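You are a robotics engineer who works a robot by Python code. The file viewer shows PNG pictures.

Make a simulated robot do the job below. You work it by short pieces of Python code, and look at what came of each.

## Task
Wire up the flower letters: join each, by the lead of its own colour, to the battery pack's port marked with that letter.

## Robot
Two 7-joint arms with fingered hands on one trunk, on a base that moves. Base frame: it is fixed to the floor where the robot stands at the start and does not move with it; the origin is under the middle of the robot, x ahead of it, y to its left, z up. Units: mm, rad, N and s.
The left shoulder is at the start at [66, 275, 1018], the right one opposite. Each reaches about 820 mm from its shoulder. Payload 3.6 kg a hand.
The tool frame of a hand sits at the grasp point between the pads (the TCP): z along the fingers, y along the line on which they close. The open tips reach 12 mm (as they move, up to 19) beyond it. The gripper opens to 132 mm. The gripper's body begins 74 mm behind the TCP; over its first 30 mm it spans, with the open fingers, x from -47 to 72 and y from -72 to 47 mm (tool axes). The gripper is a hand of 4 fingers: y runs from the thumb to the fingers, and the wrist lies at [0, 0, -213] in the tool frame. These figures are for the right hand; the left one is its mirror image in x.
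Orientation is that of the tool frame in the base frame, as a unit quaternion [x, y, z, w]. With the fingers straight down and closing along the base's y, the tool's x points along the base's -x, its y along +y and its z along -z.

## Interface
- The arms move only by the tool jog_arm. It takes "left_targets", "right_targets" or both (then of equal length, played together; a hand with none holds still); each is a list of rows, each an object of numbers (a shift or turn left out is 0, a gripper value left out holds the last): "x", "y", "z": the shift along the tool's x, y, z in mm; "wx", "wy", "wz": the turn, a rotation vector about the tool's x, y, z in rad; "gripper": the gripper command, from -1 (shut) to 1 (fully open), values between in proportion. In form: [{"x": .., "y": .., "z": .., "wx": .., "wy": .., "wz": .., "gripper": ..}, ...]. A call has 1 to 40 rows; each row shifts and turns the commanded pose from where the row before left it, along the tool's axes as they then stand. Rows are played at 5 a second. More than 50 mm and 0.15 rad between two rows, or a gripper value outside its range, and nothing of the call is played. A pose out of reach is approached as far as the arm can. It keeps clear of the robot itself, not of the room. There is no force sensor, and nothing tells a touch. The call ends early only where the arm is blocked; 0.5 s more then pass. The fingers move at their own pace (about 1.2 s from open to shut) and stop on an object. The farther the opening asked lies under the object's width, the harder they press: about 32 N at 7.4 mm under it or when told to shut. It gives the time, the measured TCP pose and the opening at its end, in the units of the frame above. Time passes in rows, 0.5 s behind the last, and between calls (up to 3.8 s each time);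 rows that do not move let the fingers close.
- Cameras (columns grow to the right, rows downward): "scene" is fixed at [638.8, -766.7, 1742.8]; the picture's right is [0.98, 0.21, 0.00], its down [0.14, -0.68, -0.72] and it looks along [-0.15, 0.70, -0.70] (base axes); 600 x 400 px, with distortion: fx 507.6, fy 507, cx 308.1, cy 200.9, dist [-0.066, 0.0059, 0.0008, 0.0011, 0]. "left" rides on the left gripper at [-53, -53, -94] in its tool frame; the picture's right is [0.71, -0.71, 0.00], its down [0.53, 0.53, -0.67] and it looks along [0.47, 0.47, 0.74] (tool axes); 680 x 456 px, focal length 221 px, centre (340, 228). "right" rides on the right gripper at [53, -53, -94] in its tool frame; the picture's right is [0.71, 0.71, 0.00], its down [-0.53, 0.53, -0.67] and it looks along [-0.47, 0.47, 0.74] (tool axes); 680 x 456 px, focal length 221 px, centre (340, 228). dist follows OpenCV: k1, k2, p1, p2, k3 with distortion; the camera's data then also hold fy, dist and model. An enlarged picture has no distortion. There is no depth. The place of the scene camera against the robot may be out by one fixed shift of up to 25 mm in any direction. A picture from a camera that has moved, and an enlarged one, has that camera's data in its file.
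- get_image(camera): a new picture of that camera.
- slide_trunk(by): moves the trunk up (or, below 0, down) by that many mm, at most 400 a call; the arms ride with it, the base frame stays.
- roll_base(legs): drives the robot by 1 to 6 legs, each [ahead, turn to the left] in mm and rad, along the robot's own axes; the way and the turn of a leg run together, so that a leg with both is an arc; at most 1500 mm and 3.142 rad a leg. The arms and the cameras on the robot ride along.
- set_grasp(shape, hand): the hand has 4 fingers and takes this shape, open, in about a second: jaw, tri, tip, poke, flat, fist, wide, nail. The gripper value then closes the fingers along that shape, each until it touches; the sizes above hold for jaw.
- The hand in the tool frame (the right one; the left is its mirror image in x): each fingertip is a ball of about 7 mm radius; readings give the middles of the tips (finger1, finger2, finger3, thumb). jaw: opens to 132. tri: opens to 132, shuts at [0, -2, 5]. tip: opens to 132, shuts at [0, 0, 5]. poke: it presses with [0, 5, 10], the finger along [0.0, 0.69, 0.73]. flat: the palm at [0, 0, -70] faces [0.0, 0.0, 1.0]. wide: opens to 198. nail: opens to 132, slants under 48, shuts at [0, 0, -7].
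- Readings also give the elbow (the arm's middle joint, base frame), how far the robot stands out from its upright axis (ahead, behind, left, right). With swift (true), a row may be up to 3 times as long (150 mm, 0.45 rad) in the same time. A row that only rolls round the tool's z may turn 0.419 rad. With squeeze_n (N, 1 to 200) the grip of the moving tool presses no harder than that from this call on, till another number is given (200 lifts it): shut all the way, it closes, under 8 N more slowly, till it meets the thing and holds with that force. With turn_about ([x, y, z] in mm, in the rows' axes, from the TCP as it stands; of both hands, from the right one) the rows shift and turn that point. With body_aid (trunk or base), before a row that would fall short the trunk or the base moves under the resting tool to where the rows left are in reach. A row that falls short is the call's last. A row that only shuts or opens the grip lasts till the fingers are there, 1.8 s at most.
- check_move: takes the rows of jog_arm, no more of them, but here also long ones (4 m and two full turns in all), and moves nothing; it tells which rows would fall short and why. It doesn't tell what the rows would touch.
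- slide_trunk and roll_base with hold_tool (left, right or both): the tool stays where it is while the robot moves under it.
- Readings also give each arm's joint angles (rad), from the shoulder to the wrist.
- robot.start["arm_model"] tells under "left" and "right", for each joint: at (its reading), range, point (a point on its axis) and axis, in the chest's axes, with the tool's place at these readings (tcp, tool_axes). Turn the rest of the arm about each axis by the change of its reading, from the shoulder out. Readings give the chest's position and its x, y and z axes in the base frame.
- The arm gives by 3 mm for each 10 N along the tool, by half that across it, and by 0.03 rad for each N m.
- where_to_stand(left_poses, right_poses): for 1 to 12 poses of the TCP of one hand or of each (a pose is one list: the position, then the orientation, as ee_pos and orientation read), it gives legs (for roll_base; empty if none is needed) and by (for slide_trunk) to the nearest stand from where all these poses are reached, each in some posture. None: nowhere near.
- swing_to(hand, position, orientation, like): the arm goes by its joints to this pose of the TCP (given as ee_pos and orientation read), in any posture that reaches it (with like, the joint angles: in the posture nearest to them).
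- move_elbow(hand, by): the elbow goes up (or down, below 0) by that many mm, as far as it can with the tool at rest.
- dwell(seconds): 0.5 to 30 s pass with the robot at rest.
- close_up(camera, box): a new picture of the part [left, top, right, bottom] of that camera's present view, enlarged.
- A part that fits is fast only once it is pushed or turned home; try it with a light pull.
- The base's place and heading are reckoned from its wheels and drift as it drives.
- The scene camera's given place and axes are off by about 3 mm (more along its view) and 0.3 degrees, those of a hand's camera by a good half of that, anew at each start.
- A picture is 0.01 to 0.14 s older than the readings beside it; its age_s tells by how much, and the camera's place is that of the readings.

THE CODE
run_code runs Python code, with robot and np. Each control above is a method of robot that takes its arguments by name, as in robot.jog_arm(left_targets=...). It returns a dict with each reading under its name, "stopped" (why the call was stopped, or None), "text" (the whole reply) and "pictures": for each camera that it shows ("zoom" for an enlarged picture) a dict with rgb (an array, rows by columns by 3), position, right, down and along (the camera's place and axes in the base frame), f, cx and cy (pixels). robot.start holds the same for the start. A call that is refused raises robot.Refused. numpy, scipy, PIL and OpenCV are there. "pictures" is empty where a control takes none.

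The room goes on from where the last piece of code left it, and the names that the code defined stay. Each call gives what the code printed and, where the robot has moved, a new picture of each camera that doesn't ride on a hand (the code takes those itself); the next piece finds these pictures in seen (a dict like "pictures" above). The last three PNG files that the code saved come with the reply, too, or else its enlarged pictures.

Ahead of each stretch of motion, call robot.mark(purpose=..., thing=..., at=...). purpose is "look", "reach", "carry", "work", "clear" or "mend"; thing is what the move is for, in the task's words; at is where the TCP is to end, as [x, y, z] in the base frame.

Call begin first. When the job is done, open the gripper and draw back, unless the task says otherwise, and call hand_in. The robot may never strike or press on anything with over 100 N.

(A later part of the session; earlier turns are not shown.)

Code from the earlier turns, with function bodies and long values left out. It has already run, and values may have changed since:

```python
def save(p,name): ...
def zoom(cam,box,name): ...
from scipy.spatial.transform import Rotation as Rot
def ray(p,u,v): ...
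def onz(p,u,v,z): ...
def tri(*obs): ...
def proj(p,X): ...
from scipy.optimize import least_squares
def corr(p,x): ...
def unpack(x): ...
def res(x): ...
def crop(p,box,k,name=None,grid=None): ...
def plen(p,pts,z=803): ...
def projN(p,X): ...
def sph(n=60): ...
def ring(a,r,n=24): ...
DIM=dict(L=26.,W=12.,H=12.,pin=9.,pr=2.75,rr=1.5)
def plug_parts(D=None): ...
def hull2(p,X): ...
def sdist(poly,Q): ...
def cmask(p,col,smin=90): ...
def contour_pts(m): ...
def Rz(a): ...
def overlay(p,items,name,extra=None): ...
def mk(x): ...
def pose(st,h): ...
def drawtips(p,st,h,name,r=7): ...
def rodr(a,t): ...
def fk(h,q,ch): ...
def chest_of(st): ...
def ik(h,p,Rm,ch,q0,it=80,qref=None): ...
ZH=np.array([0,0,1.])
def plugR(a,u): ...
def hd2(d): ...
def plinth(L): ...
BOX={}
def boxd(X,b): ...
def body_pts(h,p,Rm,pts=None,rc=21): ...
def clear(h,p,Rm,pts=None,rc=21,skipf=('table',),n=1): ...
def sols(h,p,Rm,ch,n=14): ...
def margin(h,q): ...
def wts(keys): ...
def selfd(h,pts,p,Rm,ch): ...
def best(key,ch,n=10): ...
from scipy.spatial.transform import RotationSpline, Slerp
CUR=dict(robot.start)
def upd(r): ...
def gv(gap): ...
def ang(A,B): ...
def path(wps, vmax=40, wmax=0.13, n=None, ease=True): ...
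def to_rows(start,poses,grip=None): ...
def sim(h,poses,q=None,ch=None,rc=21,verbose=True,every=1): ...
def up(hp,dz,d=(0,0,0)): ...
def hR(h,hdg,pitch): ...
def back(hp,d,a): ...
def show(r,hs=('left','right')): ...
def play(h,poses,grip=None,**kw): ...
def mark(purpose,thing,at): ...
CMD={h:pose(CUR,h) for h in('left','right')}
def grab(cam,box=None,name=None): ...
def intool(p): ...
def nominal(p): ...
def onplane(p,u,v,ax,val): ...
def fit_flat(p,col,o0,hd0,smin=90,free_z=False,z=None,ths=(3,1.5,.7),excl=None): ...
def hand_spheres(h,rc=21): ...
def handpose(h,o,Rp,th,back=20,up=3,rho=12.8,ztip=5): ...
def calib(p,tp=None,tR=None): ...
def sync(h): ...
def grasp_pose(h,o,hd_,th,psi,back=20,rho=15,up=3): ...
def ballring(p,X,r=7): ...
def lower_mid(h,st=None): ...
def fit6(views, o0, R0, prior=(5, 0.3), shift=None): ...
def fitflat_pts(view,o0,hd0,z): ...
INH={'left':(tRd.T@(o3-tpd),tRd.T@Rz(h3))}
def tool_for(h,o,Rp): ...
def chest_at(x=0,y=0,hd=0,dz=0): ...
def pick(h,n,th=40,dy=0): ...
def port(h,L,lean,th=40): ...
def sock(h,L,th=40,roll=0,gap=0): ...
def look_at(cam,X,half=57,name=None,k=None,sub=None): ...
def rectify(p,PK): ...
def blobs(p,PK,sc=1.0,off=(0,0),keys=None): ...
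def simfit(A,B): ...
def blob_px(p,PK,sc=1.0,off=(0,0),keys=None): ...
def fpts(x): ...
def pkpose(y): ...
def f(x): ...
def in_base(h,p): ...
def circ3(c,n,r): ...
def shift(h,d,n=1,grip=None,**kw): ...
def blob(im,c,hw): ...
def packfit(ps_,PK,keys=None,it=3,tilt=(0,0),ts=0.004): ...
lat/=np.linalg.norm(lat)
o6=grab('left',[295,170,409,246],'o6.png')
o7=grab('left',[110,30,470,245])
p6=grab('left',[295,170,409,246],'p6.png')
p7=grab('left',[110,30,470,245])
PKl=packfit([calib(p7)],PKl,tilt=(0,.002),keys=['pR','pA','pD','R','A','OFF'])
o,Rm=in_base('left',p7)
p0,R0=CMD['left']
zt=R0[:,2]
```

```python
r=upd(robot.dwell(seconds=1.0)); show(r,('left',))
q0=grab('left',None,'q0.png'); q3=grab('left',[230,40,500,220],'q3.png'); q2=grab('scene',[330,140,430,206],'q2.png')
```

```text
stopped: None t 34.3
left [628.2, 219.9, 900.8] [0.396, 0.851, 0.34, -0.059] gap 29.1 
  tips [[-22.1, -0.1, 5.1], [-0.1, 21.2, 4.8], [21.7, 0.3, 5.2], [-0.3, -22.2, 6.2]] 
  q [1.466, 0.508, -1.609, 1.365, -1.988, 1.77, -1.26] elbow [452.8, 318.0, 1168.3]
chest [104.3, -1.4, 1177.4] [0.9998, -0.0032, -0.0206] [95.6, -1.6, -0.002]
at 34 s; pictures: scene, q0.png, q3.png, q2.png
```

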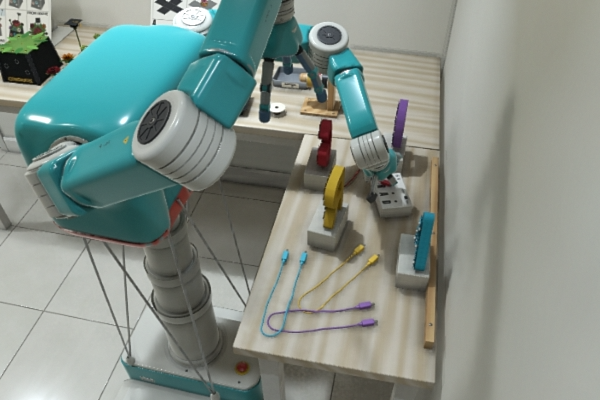

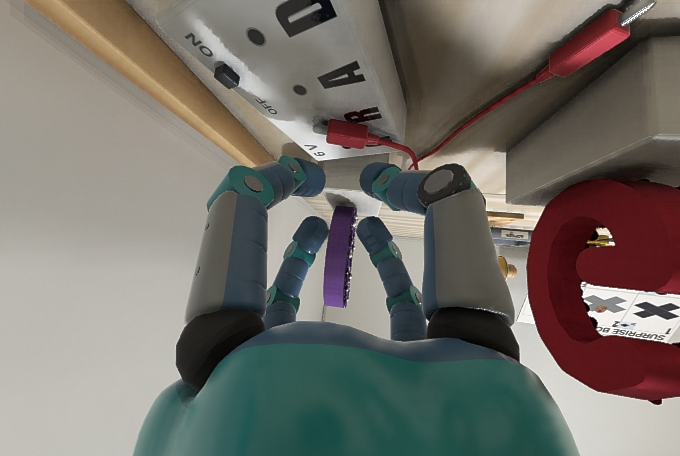

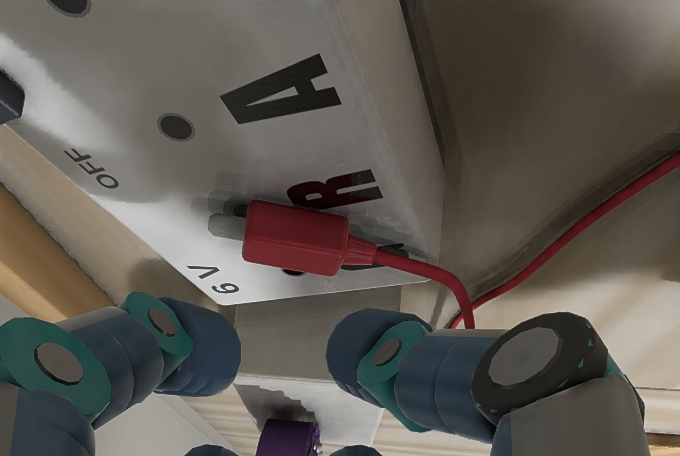

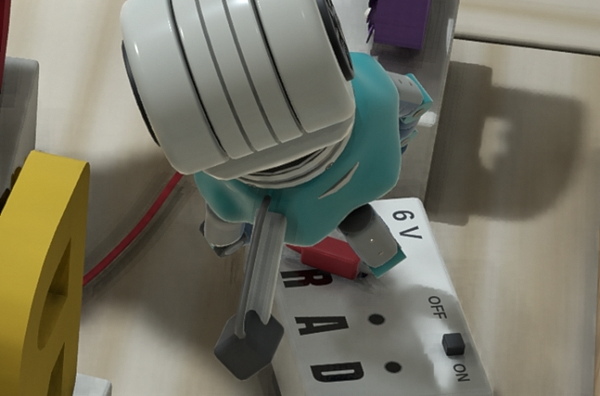

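```python
q4=grab('left',[295,95,409,171]); q5=grab('left',[150,0,450,200])
PKl=packfit([calib(q5)],PKl,tilt=(0,.002),keys=['pA','pD','A','OFF','6V'])
ob,hb,e,n=fit_flat(calib(q4),'red',np.array([642,238,847.]),np.radians(-30),smin=125,z=PKl[0][2]+6,ths=(12,8,5,3,1.5,.7)); print(ob,np.degrees(hb),e,n)
overlay(calib(q4),[(ob,Rz(hb),DIM)],'q4o.png')
for psi in(0,-5,-10,-15):
    p,Rm=grasp_pose('left',ob,hb,40,psi,back=21.5,up=1); print(psi,p,clear('left',p,Rm,rc=22,n=4))
```

```text
packfit [['pA', 'pD', 'A', '6V', 'OFF']] cost 5.5 G [637.23, 261.28, 838.96] tilt [1.2 1.2]
[646.1 232.7 845. ] -14.865197040744512 0.24714138248909315 311
0 [631.  236.7 860.7] [(-47.7, 'Gl', 'wrist'), (-1.9, 'pack', 'finger'), (39.4, 'Dp', 'finger'), (46.2, 'switch', 'finger')]
-5 [630.8 236.2 860.7] [(-43.3, 'Gl', 'wrist'), (-1.9, 'pack', 'finger'), (36.2, 'Dp', 'finger'), (47.4, 'switch', 'finger')]
-10 [630.6 235.8 860.7] [(-37.7, 'Gl', 'wrist'), (-1.9, 'pack', 'finger'), (33.5, 'Dp', 'finger'), (46.4, 'Dl', 'finger')]
-15 [630.4 235.3 860.7] [(-31.1, 'Gl', 'wrist'), (-1.9, 'pack', 'finger'), (31.4, 'Dp', 'finger'), (43.2, 'Dl', 'finger')]
at 34 s; pictures: q4o.png
```

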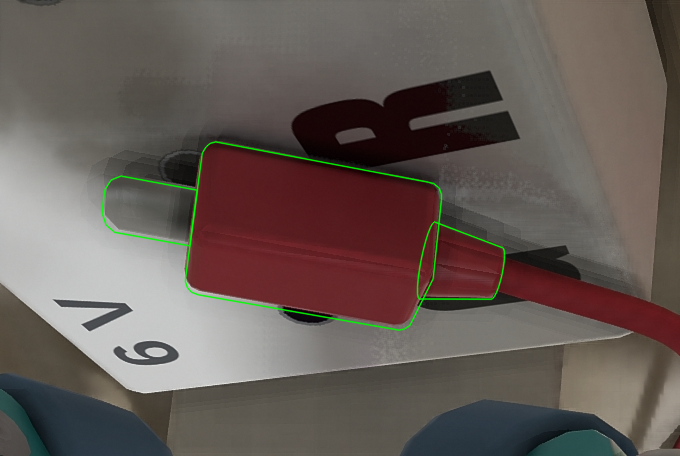

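```python
# letters as rounded slabs
def boxd(X,b):
    L=(X-b[0])@b[1]
    if len(b)>3:
        rr=b[3]; d2=np.abs(L[...,1:])-b[2][1:]+rr; d2[...,1]=np.where(L[...,2]<0,np.minimum(d2[...,1],0)*0-50,d2[...,1])
        dyz=np.linalg.norm(np.maximum(d2,0),axis=-1)+np.minimum(d2.max(-1),0)-rr
        d=np.stack([np.abs(L[...,0])-b[2][0],dyz],-1)
    else: d=np.abs(L)-b[2]
    return np.linalg.norm(np.maximum(d,0),axis=-1)+np.minimum(d.max(-1),0)
for L in 'GRAD':
    b=BOX[L+'l']; BOX[L+'l']=(b[0],b[1],np.array([16,52,74.]),{'G':40,'R':15,'A':35,'D':15}[L])
b=BOX['pack']; BOX['pack']=(np.r_[b[0][0]-.5,b[0][1]-2,821],b[1],np.array([40,63,20])); b=BOX['switch']; BOX['switch']=(np.r_[b[0][0],b[0][1]-2,845],b[1],b[2])
sync('left')
Gp=grasp_pose('left',ob+[0,0,1],hb,42,-28,back=20,up=1,rho=16)
mark('mend','red lead, first plug',Gp[0])
T=up(Gp,20); mid=Slerp([0,1],Rot.from_matrix([CMD['left'][1],T[1]]))
ps=path([CMD['left'],(np.array([630,230,906.]),mid(.6).as_matrix()),T]); q,w=sim('left',ps,rc=24,every=2); print(w, clear('left',*Gp,rc=24,skipf=('pack',),n=3))
assert w[0]>5
r=play('left',ps,gv(33))
s1=grab('left',[280,175,410,275],'s1.png'); s0=grab('left',None,'s0.png')
```

```text
0 [628.3 220.5 901.5] err 0.000 mar 0.26 self 220 elb [ 452.  327. 1167.] (35.8, 'pack', 'finger') [1.45, 0.53, -1.59, 1.38, -1.98, 1.74, -1.24]
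2 [628.5 223.1 903.8] err 0.000 mar 0.36 self 234 elb [ 444.  363. 1170.] (39.4, 'pack', 'finger') [1.42, 0.65, -1.5, 1.48, -1.96, 1.65, -1.14]
4 [628.9 225.7 905.3] err 0.000 mar 0.49 self 249 elb [ 430.  403. 1168.] (43.5, 'pack', 'finger') [1.36, 0.77, -1.41, 1.58, -1.94, 1.52, -1.05]
6 [629.4 228.  905.9] err 0.000 mar 0.64 self 263 elb [ 410.  440. 1161.] (47.7, 'pack', 'finger') [1.28, 0.89, -1.32, 1.66, -1.93, 1.36, -0.96]
8 [629.9 229.8 906. ] err 0.000 mar 0.77 self 272 elb [ 385.  472. 1152.] (44.6, 'pack', 'finger') [1.18, 0.99, -1.24, 1.74, -1.92, 1.19, -0.88]
10 [630.5 231.2 902.6] err 0.000 mar 0.72 self 276 elb [ 358.  499. 1138.] (38.8, 'pack', 'finger') [1.06, 1.07, -1.16, 1.8, -1.93, 0.98, -0.8]
12 [631.2 232.4 893.1] err 0.000 mar 0.69 self 278 elb [ 331.  518. 1119.] (27.9, 'pack', 'finger') [0.91, 1.12, -1.1, 1.82, -1.97, 0.75, -0.71]
14 [631.8 233.  883.7] err 0.000 mar 0.69 self 277 elb [ 310.  527. 1099.] (17.9, 'Gl', 'wrist') [0.79, 1.13, -1.05, 1.82, -2.02, 0.55, -0.64]
15 [631.9 233.1 882.2] err 0.000 mar 0.69 self 276 elb [ 307.  528. 1096.] (14.5, 'Gl', 'wrist') [0.77, 1.13, -1.04, 1.82, -2.02, 0.52, -0.63]
(14.5, 'Gl', 'wrist') [(5.9, 'Gl', 'wrist'), (28.4, 'Dp', 'finger'), (31.2, 'Dl', 'palm')]
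16 rows; off [ 1.   0.1 -0.3] rot mrad [-2.9  2.5  2.6]
stopped: None t 37.9
left [632.9, 233.2, 881.9] [-0.019, 0.913, -0.283, 0.292] gap 32.4 
  tips [[-22.9, -0.2, 5.4], [-0.4, 22.4, 5.8], [22.5, 0.6, 4.5], [-0.1, -23.7, 5.7]] 
  q [0.766, 1.129, -1.028, 1.822, -2.014, 0.529, -0.632] elbow [307.8, 530.4, 1094.6]
chest [104.2, -1.4, 1177.4] [0.9998, -0.0033, -0.0205] [95.6, -1.6, -0.002]
at 38 s; pictures: scene, s1.png, s0.png
```

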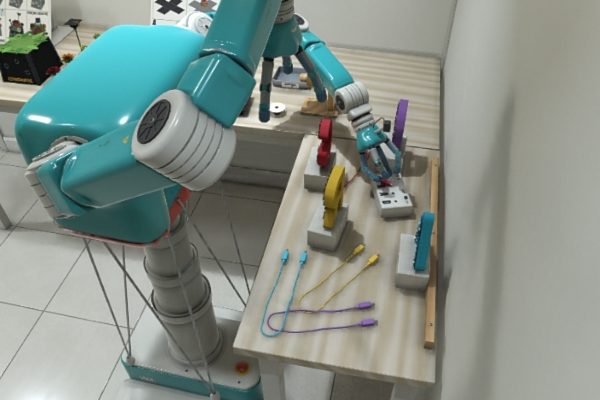

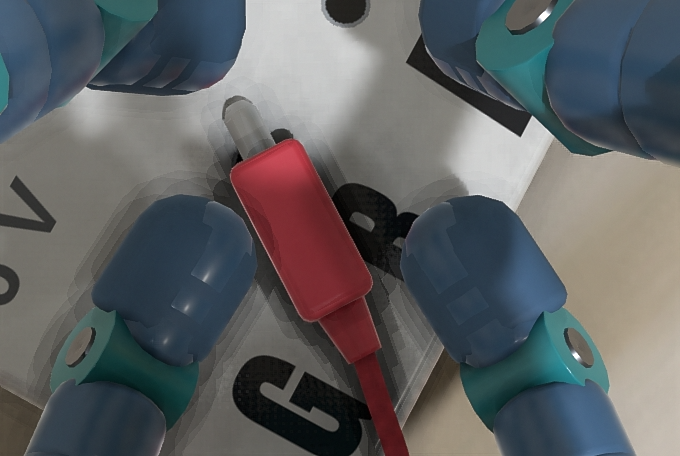

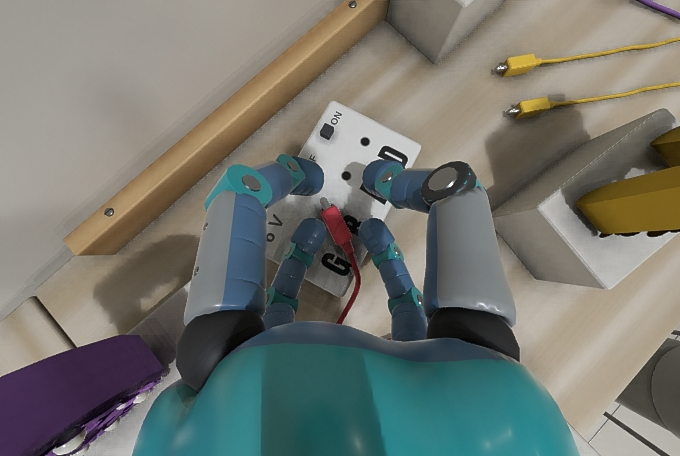

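```python
ob,hb,e,n=fit_flat(calib(s1),'red',ob+[0,0,2],hb,smin=125,free_z=True,ths=(4,3,1.5,.7,.5)); print(ob,np.degrees(hb),e,n)
s2=grab('left',[240,90,440,300]); PKl=packfit([calib(s2)],PKl,keys=['pA','pD','G','6V'])
zt=CMD['left'][1][:,2]; fw=np.r_[zt[:2],0]; fw/=np.linalg.norm(fw); lf=np.cross(ZH,fw)
tgt=ob-18.5*Rz(hb)[:,0]; tgt[2]=ob[2]+1.2
d=tgt-lower_mid('left'); print(d)
p0,R0=CMD['left']
r=play('left',[(p0+[d[0],d[1],d[2]*.35],R0),(p0+[d[0],d[1],d[2]*.8],R0),(p0+d,R0),(p0+d+2.5*lf,R0),(p0+d+5.5*lf-1*fw,R0)])
s3=grab('left',[280,165,410,265])
ob2,hb2,e,n=fit_flat(calib(s3),'red',ob,np.radians(-30),smin=125,free_z=True,ths=(6,4,3,1.5,.7,.5)); print(ob2,np.degrees(hb2),e,n)
print('lower mid in plug frame',Rz(hb2).T@(lower_mid('left')-ob2),'hand heading',np.degrees(np.arctan2(fw[1],fw[0])))
overlay(calib(s3),[(ob2,Rz(hb2),DIM)],'s3o.png')
```

```text
[646.9 233.9 841.5] -15.304904395106048 0.09866907605916839 195
packfit [['pA', 'pD']] cost 0.0 G [636.72, 263.48, 841.69] tilt [-0.  0.]
[  1.    0.8 -23.9]
5 rows; off [ 0.2 -2.4  3.9] rot mrad [-9.7  5.5 -2.7]
stopped: None t 39.4
left [636.1, 236.1, 862.2] [-0.018, 0.913, -0.287, 0.29] gap 32.4 
  tips [[-22.9, -0.2, 5.4], [-0.5, 20.7, 4.1], [22.3, 0.4, 3.7], [-0.1, -23.7, 5.7]] 
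  q [0.75, 1.098, -1.049, 1.759, -1.99, 0.483, -0.691] elbow [307.0, 521.5, 1085.2]
chest [102.6, -1.0, 1178.0] [0.9998, -0.0033, -0.0196] [95.6, -1.6, -0.002]
[647.  233.8 843.3] -18.310546279061775 0.1043473832236478 231
lower mid in plug frame [-17.8   1.4   5. ] hand heading -42.865197040744526
at 39 s; pictures: scene, s3o.png
```

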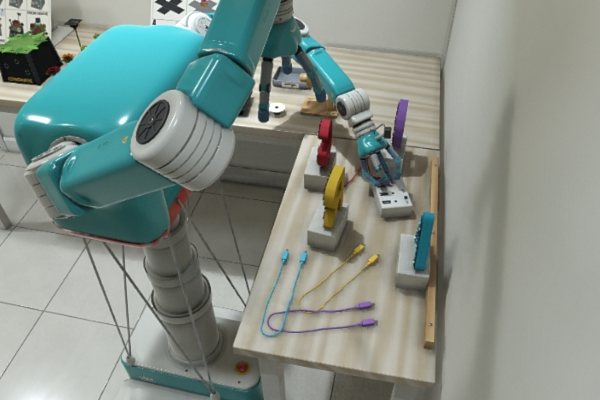

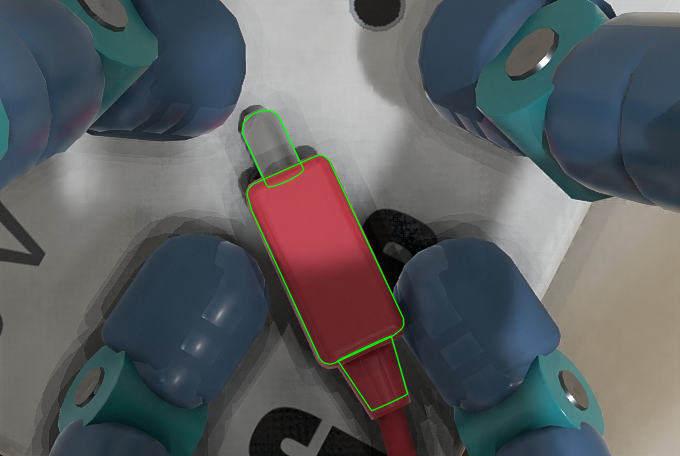

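```python
r=shift('left',np.array([0,0,4.2])+1.0*lf,2)
s3=grab('left',[280,165,410,265]); s2=grab('left',[200,60,480,330],'s2.png')
PKl=packfit([calib(s2)],PKl,keys=['pA','pD','G','6V','OFF','D','A'])
for sm in(90,110):
    ob2,hb2,e,n=fit_flat(calib(s3),'red',ob2,np.radians(-28),smin=sm,free_z=True,ths=(6,4,3,1.5,.7,.5)); print(ob2,np.degrees(hb2),e,n)
ob2,hb2,e,n=fit_flat(calib(s3),'red',ob2,hb2,smin=90,z=847,ths=(2,1.5,.7)); print(ob2,np.degrees(hb2),e,n)
print('lower mid in plug frame',Rz(hb2).T@(lower_mid('left')-ob2))
overlay(calib(s3),[(ob2,Rz(hb2),DIM)],'s3o.png')
```

```text
2 rows; off [ 0.9 -2.1  1.8] rot mrad [-3.6  3.2 -2.2]
stopped: None t 40.3
left [637.5, 237.2, 864.3] [-0.017, 0.913, -0.284, 0.291] gap 32.4 
  tips [[-22.9, -0.2, 5.4], [0.2, 25.0, 6.4], [24.1, 0.1, 6.1], [-0.1, -23.7, 5.7]] 
  q [0.756, 1.101, -1.047, 1.761, -1.986, 0.492, -0.691] elbow [311.8, 528.3, 1084.8]
chest [103.0, -0.7, 1178.0] [0.9998, -0.0033, -0.02] [95.6, -1.6, -0.002]
packfit [['pD', 'D', '6V']] cost 6.1 G [637.35, 262.51, 839.82] tilt [-0.5  1.2]
[646.4 233.7 843.7] -18.38974586238138 0.09933553513794822 238
[646.5 233.6 842.6] -18.368169625943537 0.10467907604823633 225
[645.9 234.2 847. ] -18.67172665052034 0.10948445301578316 238
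lower mid in plug frame [-15.3   3.3   0.1]
at 41 s; pictures: scene, s2.png, s3o.png
```

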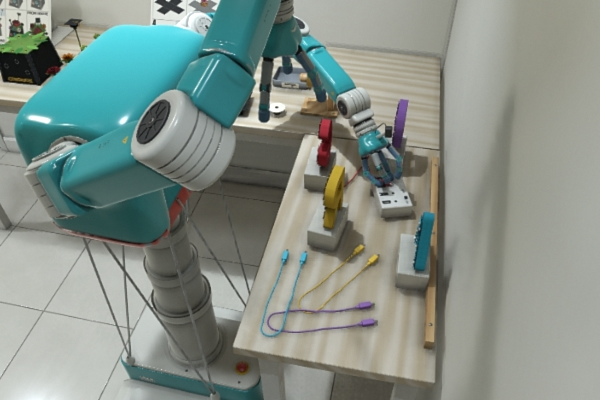

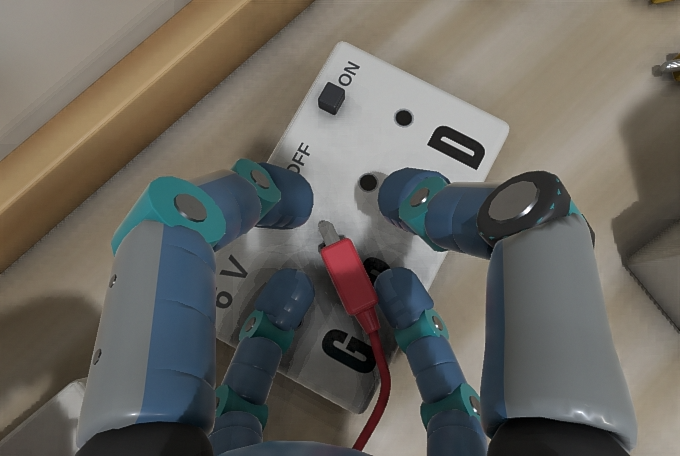

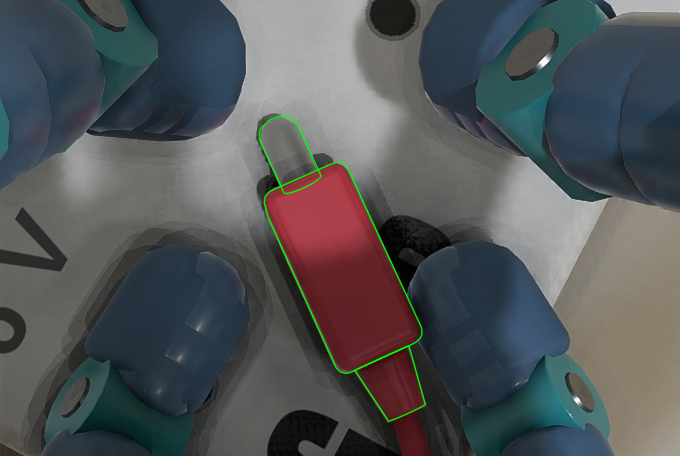

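```python
r=shift('left',np.array([0,0,2.3])-2.0*fw+1.0*lf,2)
s3=grab('left',[280,165,410,265]); s2=grab('left',[240,90,440,300],'s2.png')
PKl=packfit([calib(s2)],PKl,keys=['pA','pD','G','6V','OFF','D','A'])
for sm in(90,):
    ob2,hb2,e,n=fit_flat(calib(s3),'red',ob2,np.radians(-25),smin=sm,free_z=True,ths=(6,4,3,1.5,.7,.5)); print(ob2,np.degrees(hb2),e,n)
ob2,hb2,e,n=fit_flat(calib(s3),'red',ob2,hb2,smin=90,z=PKl[0][2]+6,ths=(2,1.5,.7)); print(ob2,np.degrees(hb2),e,n)
print('lower mid in plug frame',Rz(hb2).T@(lower_mid('left')-ob2))
overlay(calib(s3),[(ob2,Rz(hb2),DIM)],'s3o.png')
def fit_dims(p,col,o0,hd0,ztab,smin):
    Q=contour_pts(cmask(p,col,smin)); x=np.r_[o0[:2],hd0,26,12]
    for th in(1.5,.8,.5):
        def parts(y): return plug_parts(dict(DIM,L=y[3],W=y[4],H=y[4]))
        o=np.r_[x[:2],ztab+x[4]/2]; sc_=np.dot(o-p['position'],p['along'])/p['f']
        d={k:sdist(hull2(p,o+v@Rz(x[2]).T),Q)*sc_ for k,v in parts(x).items()}; S=Q[(abs(d['body'])<th)&(d['cone']>0.7)&(d['pin']>-.5)]
        s=least_squares(lambda y:(sdist(hull2(p,np.r_[y[:2],ztab+y[4]/2]+parts(y)['body']@Rz(y[2]).T),S)+.5)*sc_,x,loss='soft_l1',f_scale=.1,x_scale=[1,1,.05,1,1],jac='3-point'); x=s.x
    return np.round(x,2).tolist(),np.std(s.fun)
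for sm in(70,90,110): print(sm,fit_dims(calib(s3),'red',ob2,hb2,PKl[0][2],sm),fit_dims(calib(q4),'red',np.array([646.1,232.7]),np.radians(-15),838.96,sm))
```

```text
2 rows; off [ 1.9 -0.8  0.5] rot mrad [-1.8  4.4  0.2]
stopped: None t 41.4
left [637.7, 240.6, 865.3] [-0.018, 0.914, -0.283, 0.291] gap 32.6 
  tips [[-22.9, -0.2, 5.4], [-0.8, 24.1, 5.9], [23.7, -0.1, 5.0], [-0.1, -23.7, 5.7]] 
  q [0.752, 1.112, -1.045, 1.77, -1.984, 0.492, -0.691] elbow [306.7, 527.3, 1090.4]
chest [105.0, 0.8, 1178.6] [0.9998, -0.0033, -0.0205] [95.6, -1.6, -0.002]
packfit [['pD', 'D']] cost 0.0 G [637.95, 264.22, 842.67] tilt [ 0. -0.]
[648.1 234.6 844.2] -24.345708184985188 0.09708669402992792 243
[647.3 235.2 848.7] -24.840101961913472 0.14799686862075748 241
lower mid in plug frame [-17.6   3.3   0.7]
70 ([647.48, 235.23, -0.42, 25.78, 11.85], np.float64(0.09844578960459578)) ([646.28, 232.41, -0.27, 25.98, 11.68], np.float64(0.1427359618201413))
90 ([647.43, 235.2, -0.43, 25.55, 11.7], np.float64(0.08288872912398505)) ([646.22, 232.47, -0.27, 25.88, 11.62], np.float64(0.1347315736695932))
110 ([647.38, 235.25, -0.42, 25.43, 11.6], np.float64(0.06865606757916703)) ([646.14, 232.53, -0.27, 25.73, 11.57], np.float64(0.12659884708190647))
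at 41 s; pictures: scene, s2.png, s3o.png
```

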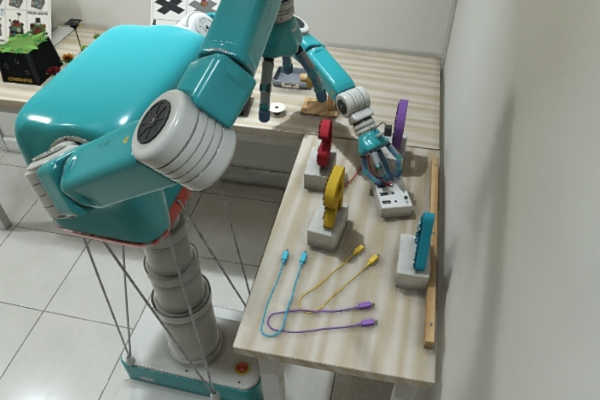

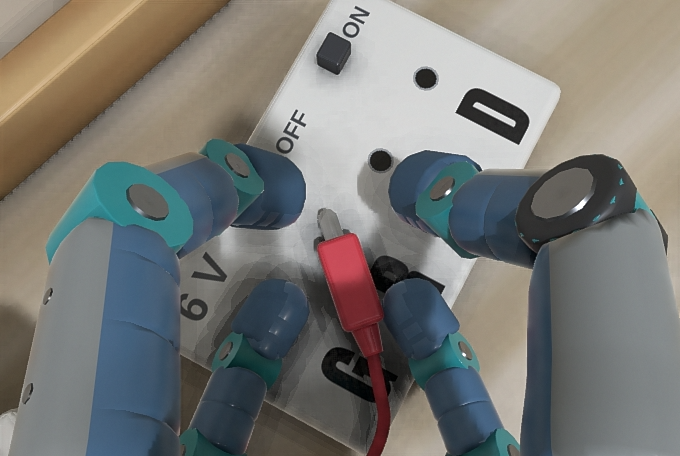

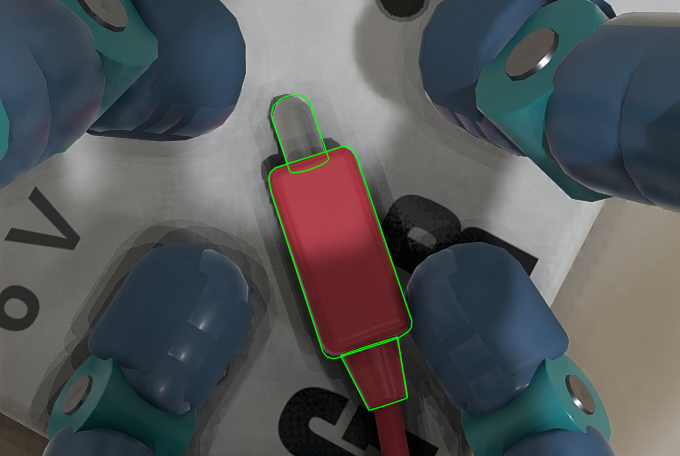

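```python
p0,R0=CMD['left']; p1=p0-2.0*fw+[0,0,-1.0]; p2=p0-2.5*fw+[0,0,-2.4]
r=play('left',[(p1,R0),(p2,R0),(p2,R0)],[gv(25),None,gv(10)])
t1=grab('left',[280,165,410,275],'t1.png'); t2=look_at('scene',ob2,half=50,k=3,name='t2.png')
print(lower_mid('left'))
```

```text
3 rows; off [-0.2  0.6  2.8] rot mrad [-4.1  1.9  0.2]
stopped: None t 43.9
left [633.8, 243.7, 865.2] [-0.018, 0.913, -0.284, 0.292] gap 4.1 
  tips [[0.2, 0.0, -0.6], [0.8, 10.7, 5.2], [13.1, -0.8, 5.5], [-0.2, -11.2, 5.8]] 
  q [0.745, 1.121, -1.044, 1.775, -1.983, 0.485, -0.695] elbow [303.6, 524.5, 1089.4]
chest [104.5, 0.6, 1178.6] [0.9998, -0.0033, -0.02] [95.6, -1.6, -0.002]
[631.6 243.7 855.4]
at 44 s; pictures: scene, t1.png, t2.png
```

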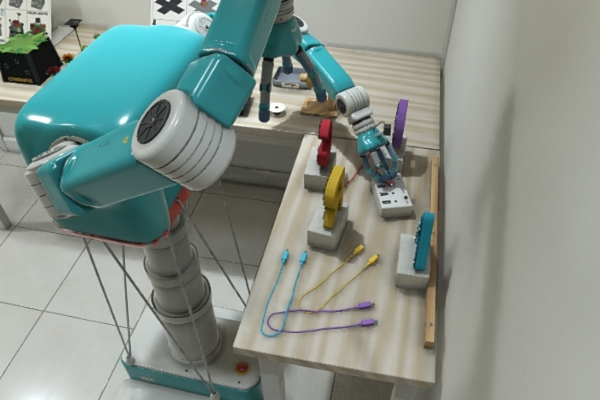

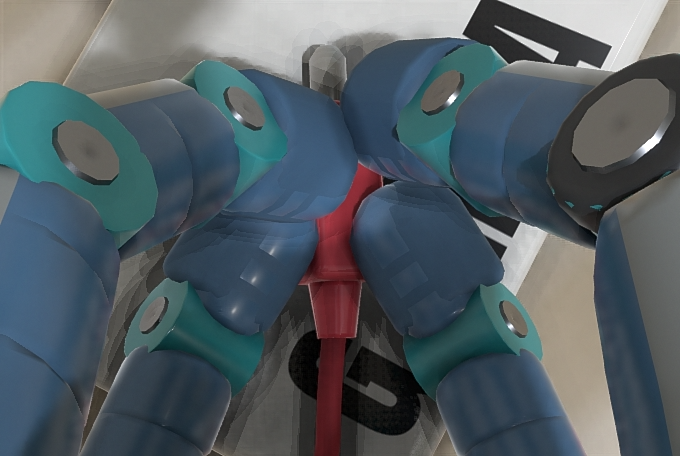

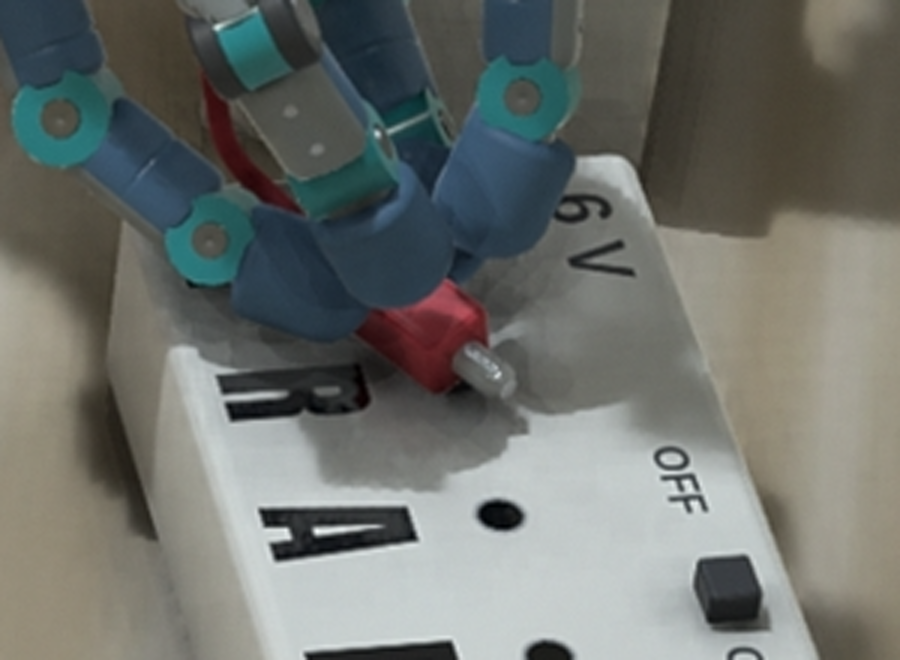

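```python
def setgrip(h,gap,**kw):
    r=play(h,[CMD[h]],gv(gap),**kw); return r
def radii(h): T=np.array(CUR[h+'_fingertips']); return np.round(np.linalg.norm(T[:,:2],axis=1),1).tolist()
r=setgrip('left',27); print(radii('left'))
u1=grab('left',[280,165,410,275])
ob2,hb2,e,n=fit_flat(calib(u1),'red',np.array([645,231,848.]),np.radians(-41),smin=80,free_z=True,ths=(5,3,1.5,.7,.5)); print(ob2,np.degrees(hb2),e,n)
ob2,hb2,e,n=fit_flat(calib(u1),'red',ob2,hb2,smin=80,z=847.5,ths=(2,1.5,.7)); print(ob2,np.degrees(hb2),e,n)
print('lower mid in plug frame',Rz(hb2).T@(lower_mid('left')-ob2))
overlay(calib(u1),[(ob2,Rz(hb2),DIM)],'u1o.png')
```

```text
1 rows; off [ 0.1 -0.7  1.2] rot mrad [ 0.2 -0.4  0.1]
stopped: None t 46.0
left [634.1, 242.4, 863.6] [-0.017, 0.913, -0.282, 0.293] gap 26.4 
  tips [[-19.2, -0.6, 5.2], [-0.7, 20.6, 4.7], [20.4, 0.4, 5.1], [-0.1, -19.9, 6.0]] 
  q [0.738, 1.117, -1.044, 1.777, -2.002, 0.482, -0.686] elbow [305.2, 529.3, 1086.9]
chest [104.9, 0.8, 1178.6] [0.9998, -0.0033, -0.0204] [95.6, -1.6, -0.002]
[19.2, 20.6, 20.4, 19.9]
[649.6 236.9 846.3] -21.827679517154234 0.08422206895622138 207
[649.4 237.  847.5] -21.902654892828117 0.09083224022171948 207
lower mid in plug frame [-21.6   1.8   2.1]
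at 46 s; pictures: scene, u1o.png
```

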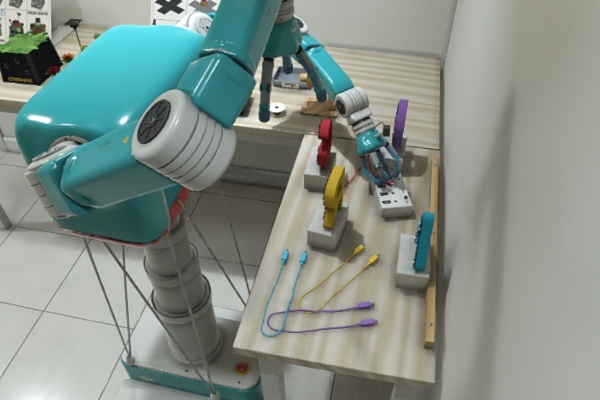

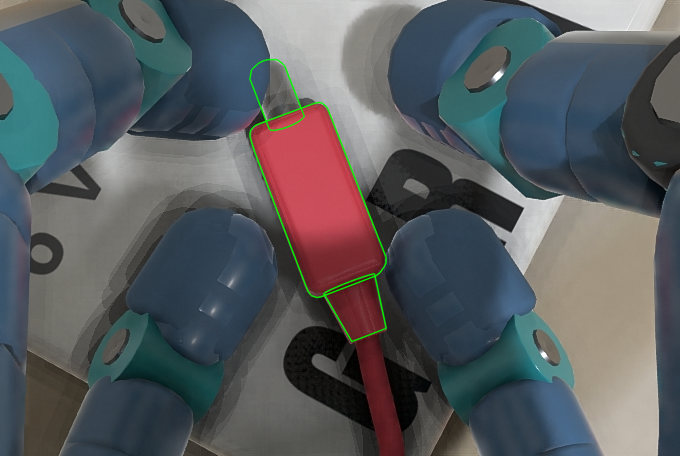

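```python
p0,R0=CMD['left']; p1=p0+1.8*fw+[0,0,-1.5]; p2=p0+1.8*fw+[0,0,-3.4]
r=play('left',[(p1,R0),(p2,R0),(p2,R0),(p2,R0)],[None,None,None,gv(14)]); print(radii('left'),lower_mid('left'))
t1=grab('left',[280,165,410,275],'t1.png'); t2=look_at('scene',ob2,half=50,k=3,name='t2.png')
```

```text
4 rows; off [ 0.5 -1.2  2.3] rot mrad [-1.1 -1.  -2.3]
stopped: None t 47.9
left [635.8, 240.6, 861.3] [-0.016, 0.913, -0.283, 0.293] gap 15.2 
  tips [[-13.2, -0.9, 5.0], [0.9, 16.9, 5.8], [16.7, 0.3, 6.6], [0.0, -13.6, 4.5]] 
  q [0.742, 1.105, -1.045, 1.761, -2.004, 0.482, -0.691] elbow [305.0, 526.1, 1084.8]
chest [104.8, 0.7, 1178.6] [0.9998, -0.0033, -0.0202] [95.6, -1.6, -0.002]
[13.2, 16.9, 16.7, 13.6] [633.1 243.  848. ]
at 48 s; pictures: scene, t1.png, t2.png
```

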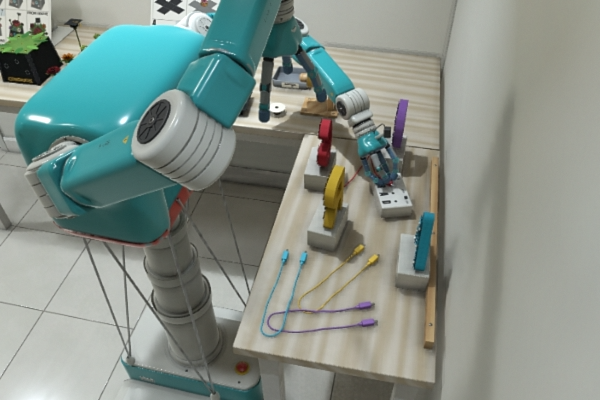

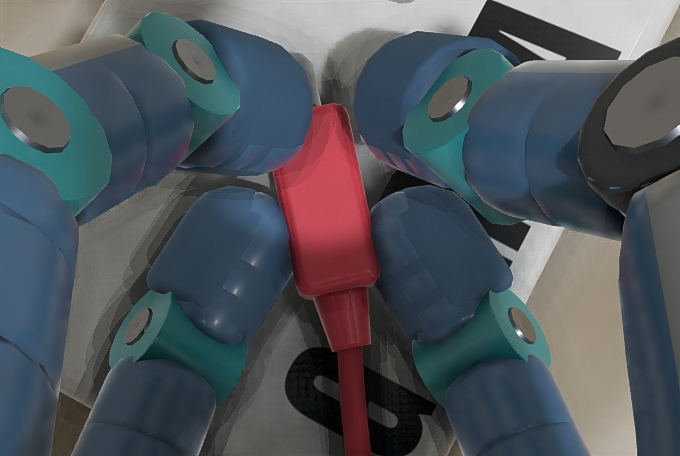

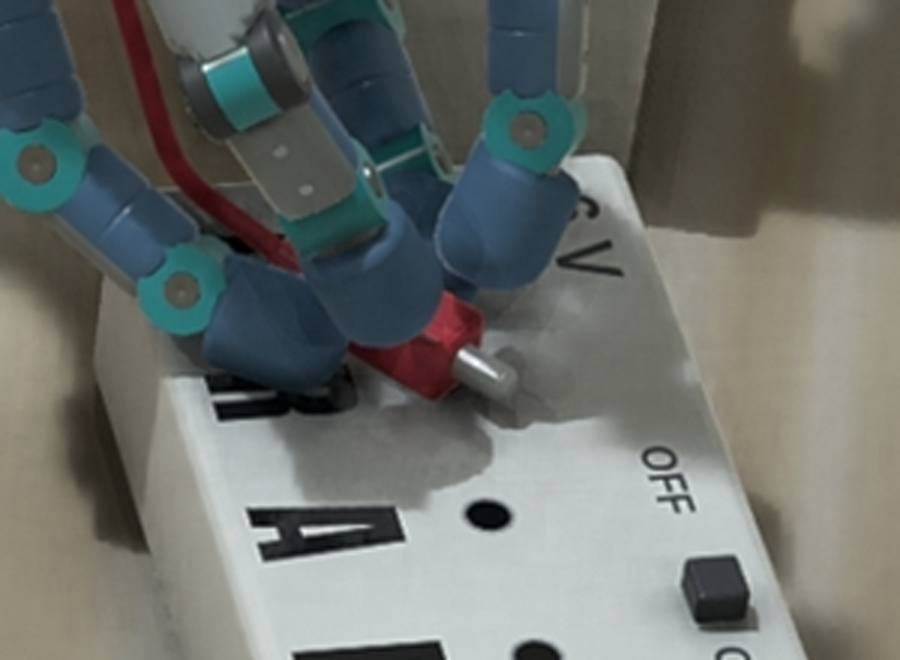

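```python
r=setgrip('left',10.5); print(radii('left'),lower_mid('left'))
t1=grab('left',[290,175,404,251]); t2=look_at('scene',ob2,half=50,k=3,name='t2.png'); t3=crop(t1,(180,0,420,456),2.5,'t3.png')
t4=grab('left',[240,90,440,300],'t4.png')
```

```text
1 rows; off [ 0.7 -1.2  1.9] rot mrad [-1.1 -1.  -2.3]
stopped: None t 48.7
left [636.0, 240.6, 860.9] [-0.016, 0.913, -0.283, 0.293] gap 13.9 
  tips [[-2.9, 0.2, 0.6], [-0.7, 14.1, 6.8], [12.9, 0.4, 5.3], [0.2, -6.8, 1.9]] 
  q [0.742, 1.103, -1.047, 1.761, -2.004, 0.482, -0.691] elbow [305.0, 526.1, 1084.8]
chest [105.0, 0.7, 1178.6] [0.9998, -0.0033, -0.0204] [95.6, -1.6, -0.002]
[2.9, 14.1, 12.9, 6.8] [635.2 242.4 849.8]
at 49 s; pictures: scene, t2.png, t3.png, t4.png
```

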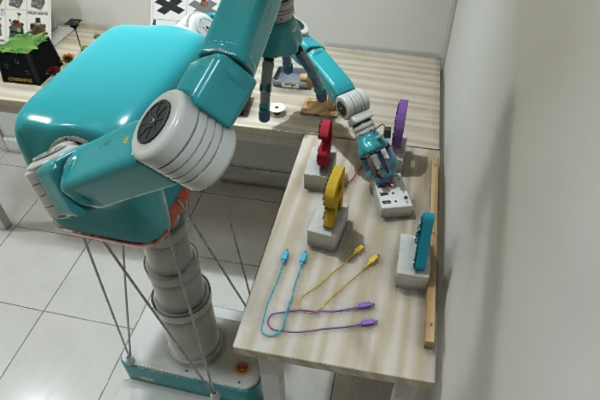

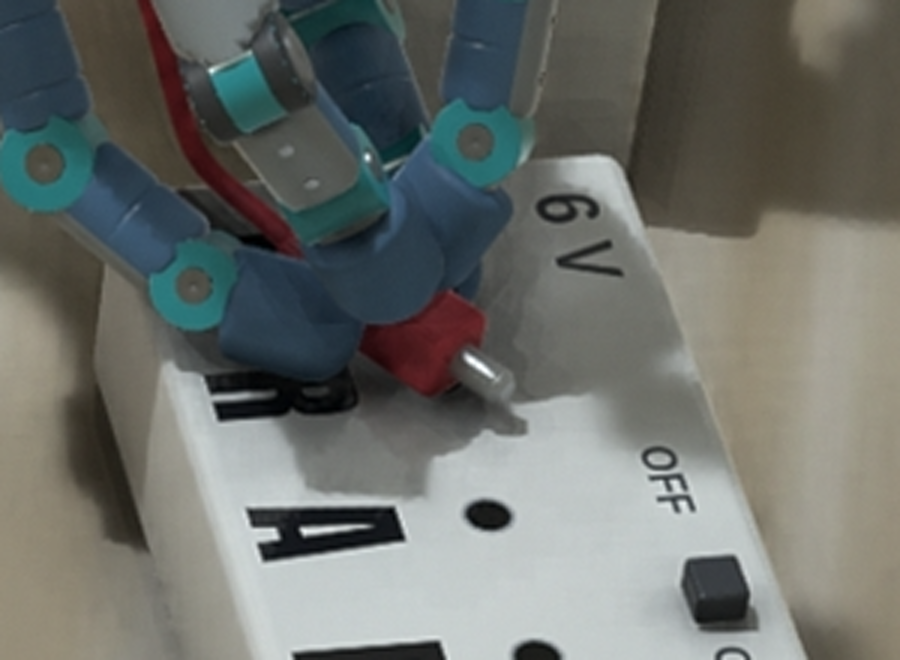

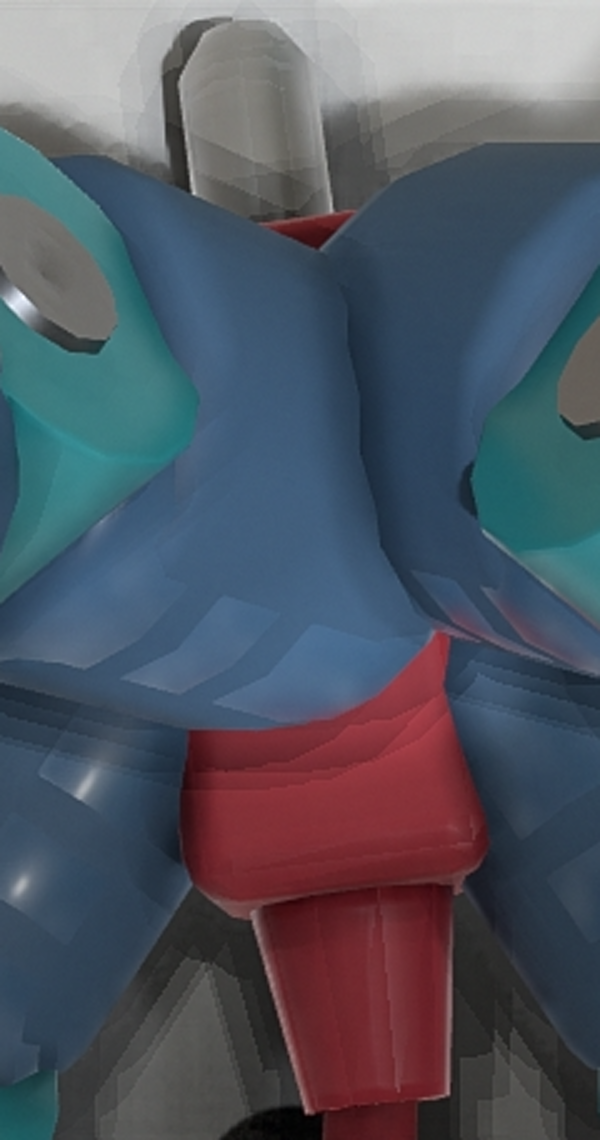

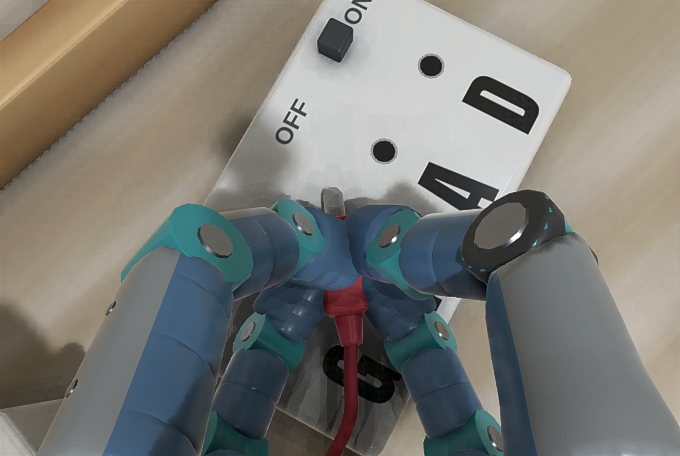

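```python
PKl=packfit([calib(t4)],PKl,keys=['pA','pD','OFF','D'])
V=(calib(t3),dict(pin=[(240,20),(205,35),(280,35),(180,85),(186,150),(311,75),(322,150),(329,205),(190,185)],body=[(275,223),(340,211),(225,912),(245,918),(487,850),(462,890)],cone=[(255,920),(280,1010),(303,1100),(452,900),(452,1000),(450,1090),(315,1113),(435,1099)]))
o3,h3,e=fitflat_pts(V,np.array([648,232,847.]),np.radians(-36),PKl[0][2]+6); print(o3,np.degrees(h3),e)
o4,R4,e,_=fit6([V],o3,Rz(h3),prior=(20,.02)); print(o4,Rot.from_matrix(R4).as_euler('ZYX',degrees=True),e)
overlay(calib(t3),[(o3,Rz(h3),DIM)],'t3o.png')
tp,tR=t3['tp'],t3['tR']; INH['left']=(tR.T@(o3-tp),tR.T@Rz(h3)); print(INH['left'][0],'tips in plug frame',(np.array([tp+tR@t for t in t3['tips']])-o3)@Rz(h3))
```

```text
packfit [['pA', 'pD', 'D', 'OFF']] cost 0.2 G [636.48, 263.63, 844.27] tilt [1.1 1.1]
[648.7 232.4 850.3] -35.614650696603825 0.20340105304816036
[648.8 232.2 849. ] [-35.7   1.9  -1.4] 0.14741663928632343
[-3.3  0.4 18.2] tips in plug frame [[-13.1   1.2  11.6]
 [-15.    9.8  -1. ]
 [-18.6  -9.2   0.1]
 [-11.3  -6.2  12.8]]
at 49 s; pictures: t3o.png
```

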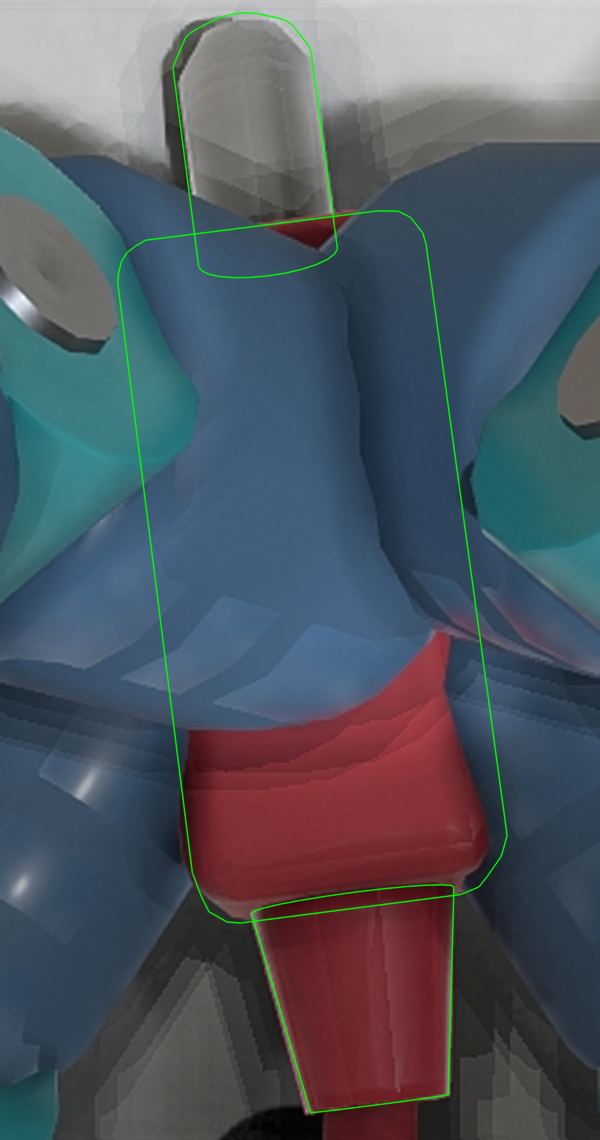

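```python
o3=(o3+o4)/2; INH['left']=(tR.T@(o3-tp),tR.T@Rz(h3))
sync('left')
PG=np.array([637.3,262.3,841.0])
T=tool_for('left',PG+[0,0,9.7+14],plugR([0,0,-1],hd2(-93)))
mid=Slerp([0,1],Rot.from_matrix([CMD['left'][1],T[1]]))
W=[CMD['left'],up(CMD['left'],18),(np.array([636,244,895.]),mid(.5).as_matrix()),(T[0]+[0,0,12],mid(.93).as_matrix()),T]
ps=path(W); q,w=sim('left',ps,rc=12,every=3); print(w)
mark('carry','red lead, first plug, to port G',T[0])
r=play('left',ps); print(radii('left'))
v4=grab('left',[110,0,470,215],'v4.png'); v7=grab('left',[280,90,430,190]); v5=grab('left',[290,175,404,251])
PKl=packfit([calib(v4),calib(v7)],(PG,PKl[1]),tilt=(0,.002))
o,Rm=in_base('left',v5); print('tip-port',np.round(o+9.7*Rm[:,0]-PKl[0],2).tolist(),Rm[:,0]*100)
overlay(calib(v5),[(o,Rm,DIM)],'v5o.png')
```

```text
0 [636.  240.6 876.2] err 0.000 mar 0.72 self 280 elb [ 307.  530. 1094.] (16.1, 'pack', 'finger') [0.76, 1.12, -1.04, 1.79, -1.99, 0.5, -0.68]
3 [636.  241.7 892. ] err 0.000 mar 0.77 self 286 elb [ 346.  511. 1130.] (22.1, 'Dl', 'finger') [0.99, 1.1, -1.14, 1.74, -1.83, 0.84, -0.86]
6 [636.  243.1 894.7] err 0.000 mar 0.84 self 275 elb [ 388.  471. 1151.] (37.0, 'Dl', 'finger') [1.18, 0.98, -1.24, 1.61, -1.77, 1.17, -1.01]
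9 [636.  245.6 894.9] err 0.000 mar 0.56 self 253 elb [ 424.  417. 1163.] (39.3, 'pack', 'finger') [1.32, 0.81, -1.37, 1.44, -1.76, 1.45, -1.17]
12 [636.  249.9 893.7] err 0.000 mar 0.35 self 230 elb [ 447.  357. 1166.] (36.4, 'pack', 'finger') [1.41, 0.61, -1.51, 1.23, -1.79, 1.66, -1.35]
15 [636.  251.1 883.6] err 0.000 mar 0.22 self 208 elb [ 454.  298. 1151.] (23.7, 'pack', 'finger') [1.44, 0.42, -1.64, 1.02, -1.85, 1.78, -1.53]
16 [636.  251.1 879.9] err 0.000 mar 0.22 self 205 elb [ 454.  292. 1147.] (19.4, 'pack', 'finger') [1.43, 0.4, -1.66, 1.0, -1.86, 1.79, -1.55]
(16.1, 'pack', 'finger')
17 rows; off [ 0.2  0.7 -0.3] rot mrad [1.7 3.3 8. ]
stopped: None t 53.0
left [636.2, 251.8, 879.6] [0.397, 0.843, 0.311, -0.187] gap 13.6 
  tips [[-2.9, 0.2, 0.6], [0.0, 13.8, 4.7], [12.9, 0.4, 5.3], [0.2, -6.8, 1.9]] 
  q [1.431, 0.403, -1.644, 0.998, -1.869, 1.801, -1.555] elbow [455.2, 291.6, 1145.6]
chest [105.2, 0.7, 1178.6] [0.9998, -0.0033, -0.0206] [95.6, -1.6, -0.002]
[2.9, 13.8, 12.9, 6.8]
packfit [['pG', 'pR', 'pA', 'G', 'R', 'A', '6V', 'OFF'], ['pG', 'pR', 'G', 'R']] cost 13.5 G [637.44, 261.02, 839.84] tilt [-0.   3.5]
tip-port [-0.13, 2.06, 14.84] [  -0.3    0.2 -100. ]
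at 53 s; pictures: scene, v4.png, v5o.png
```

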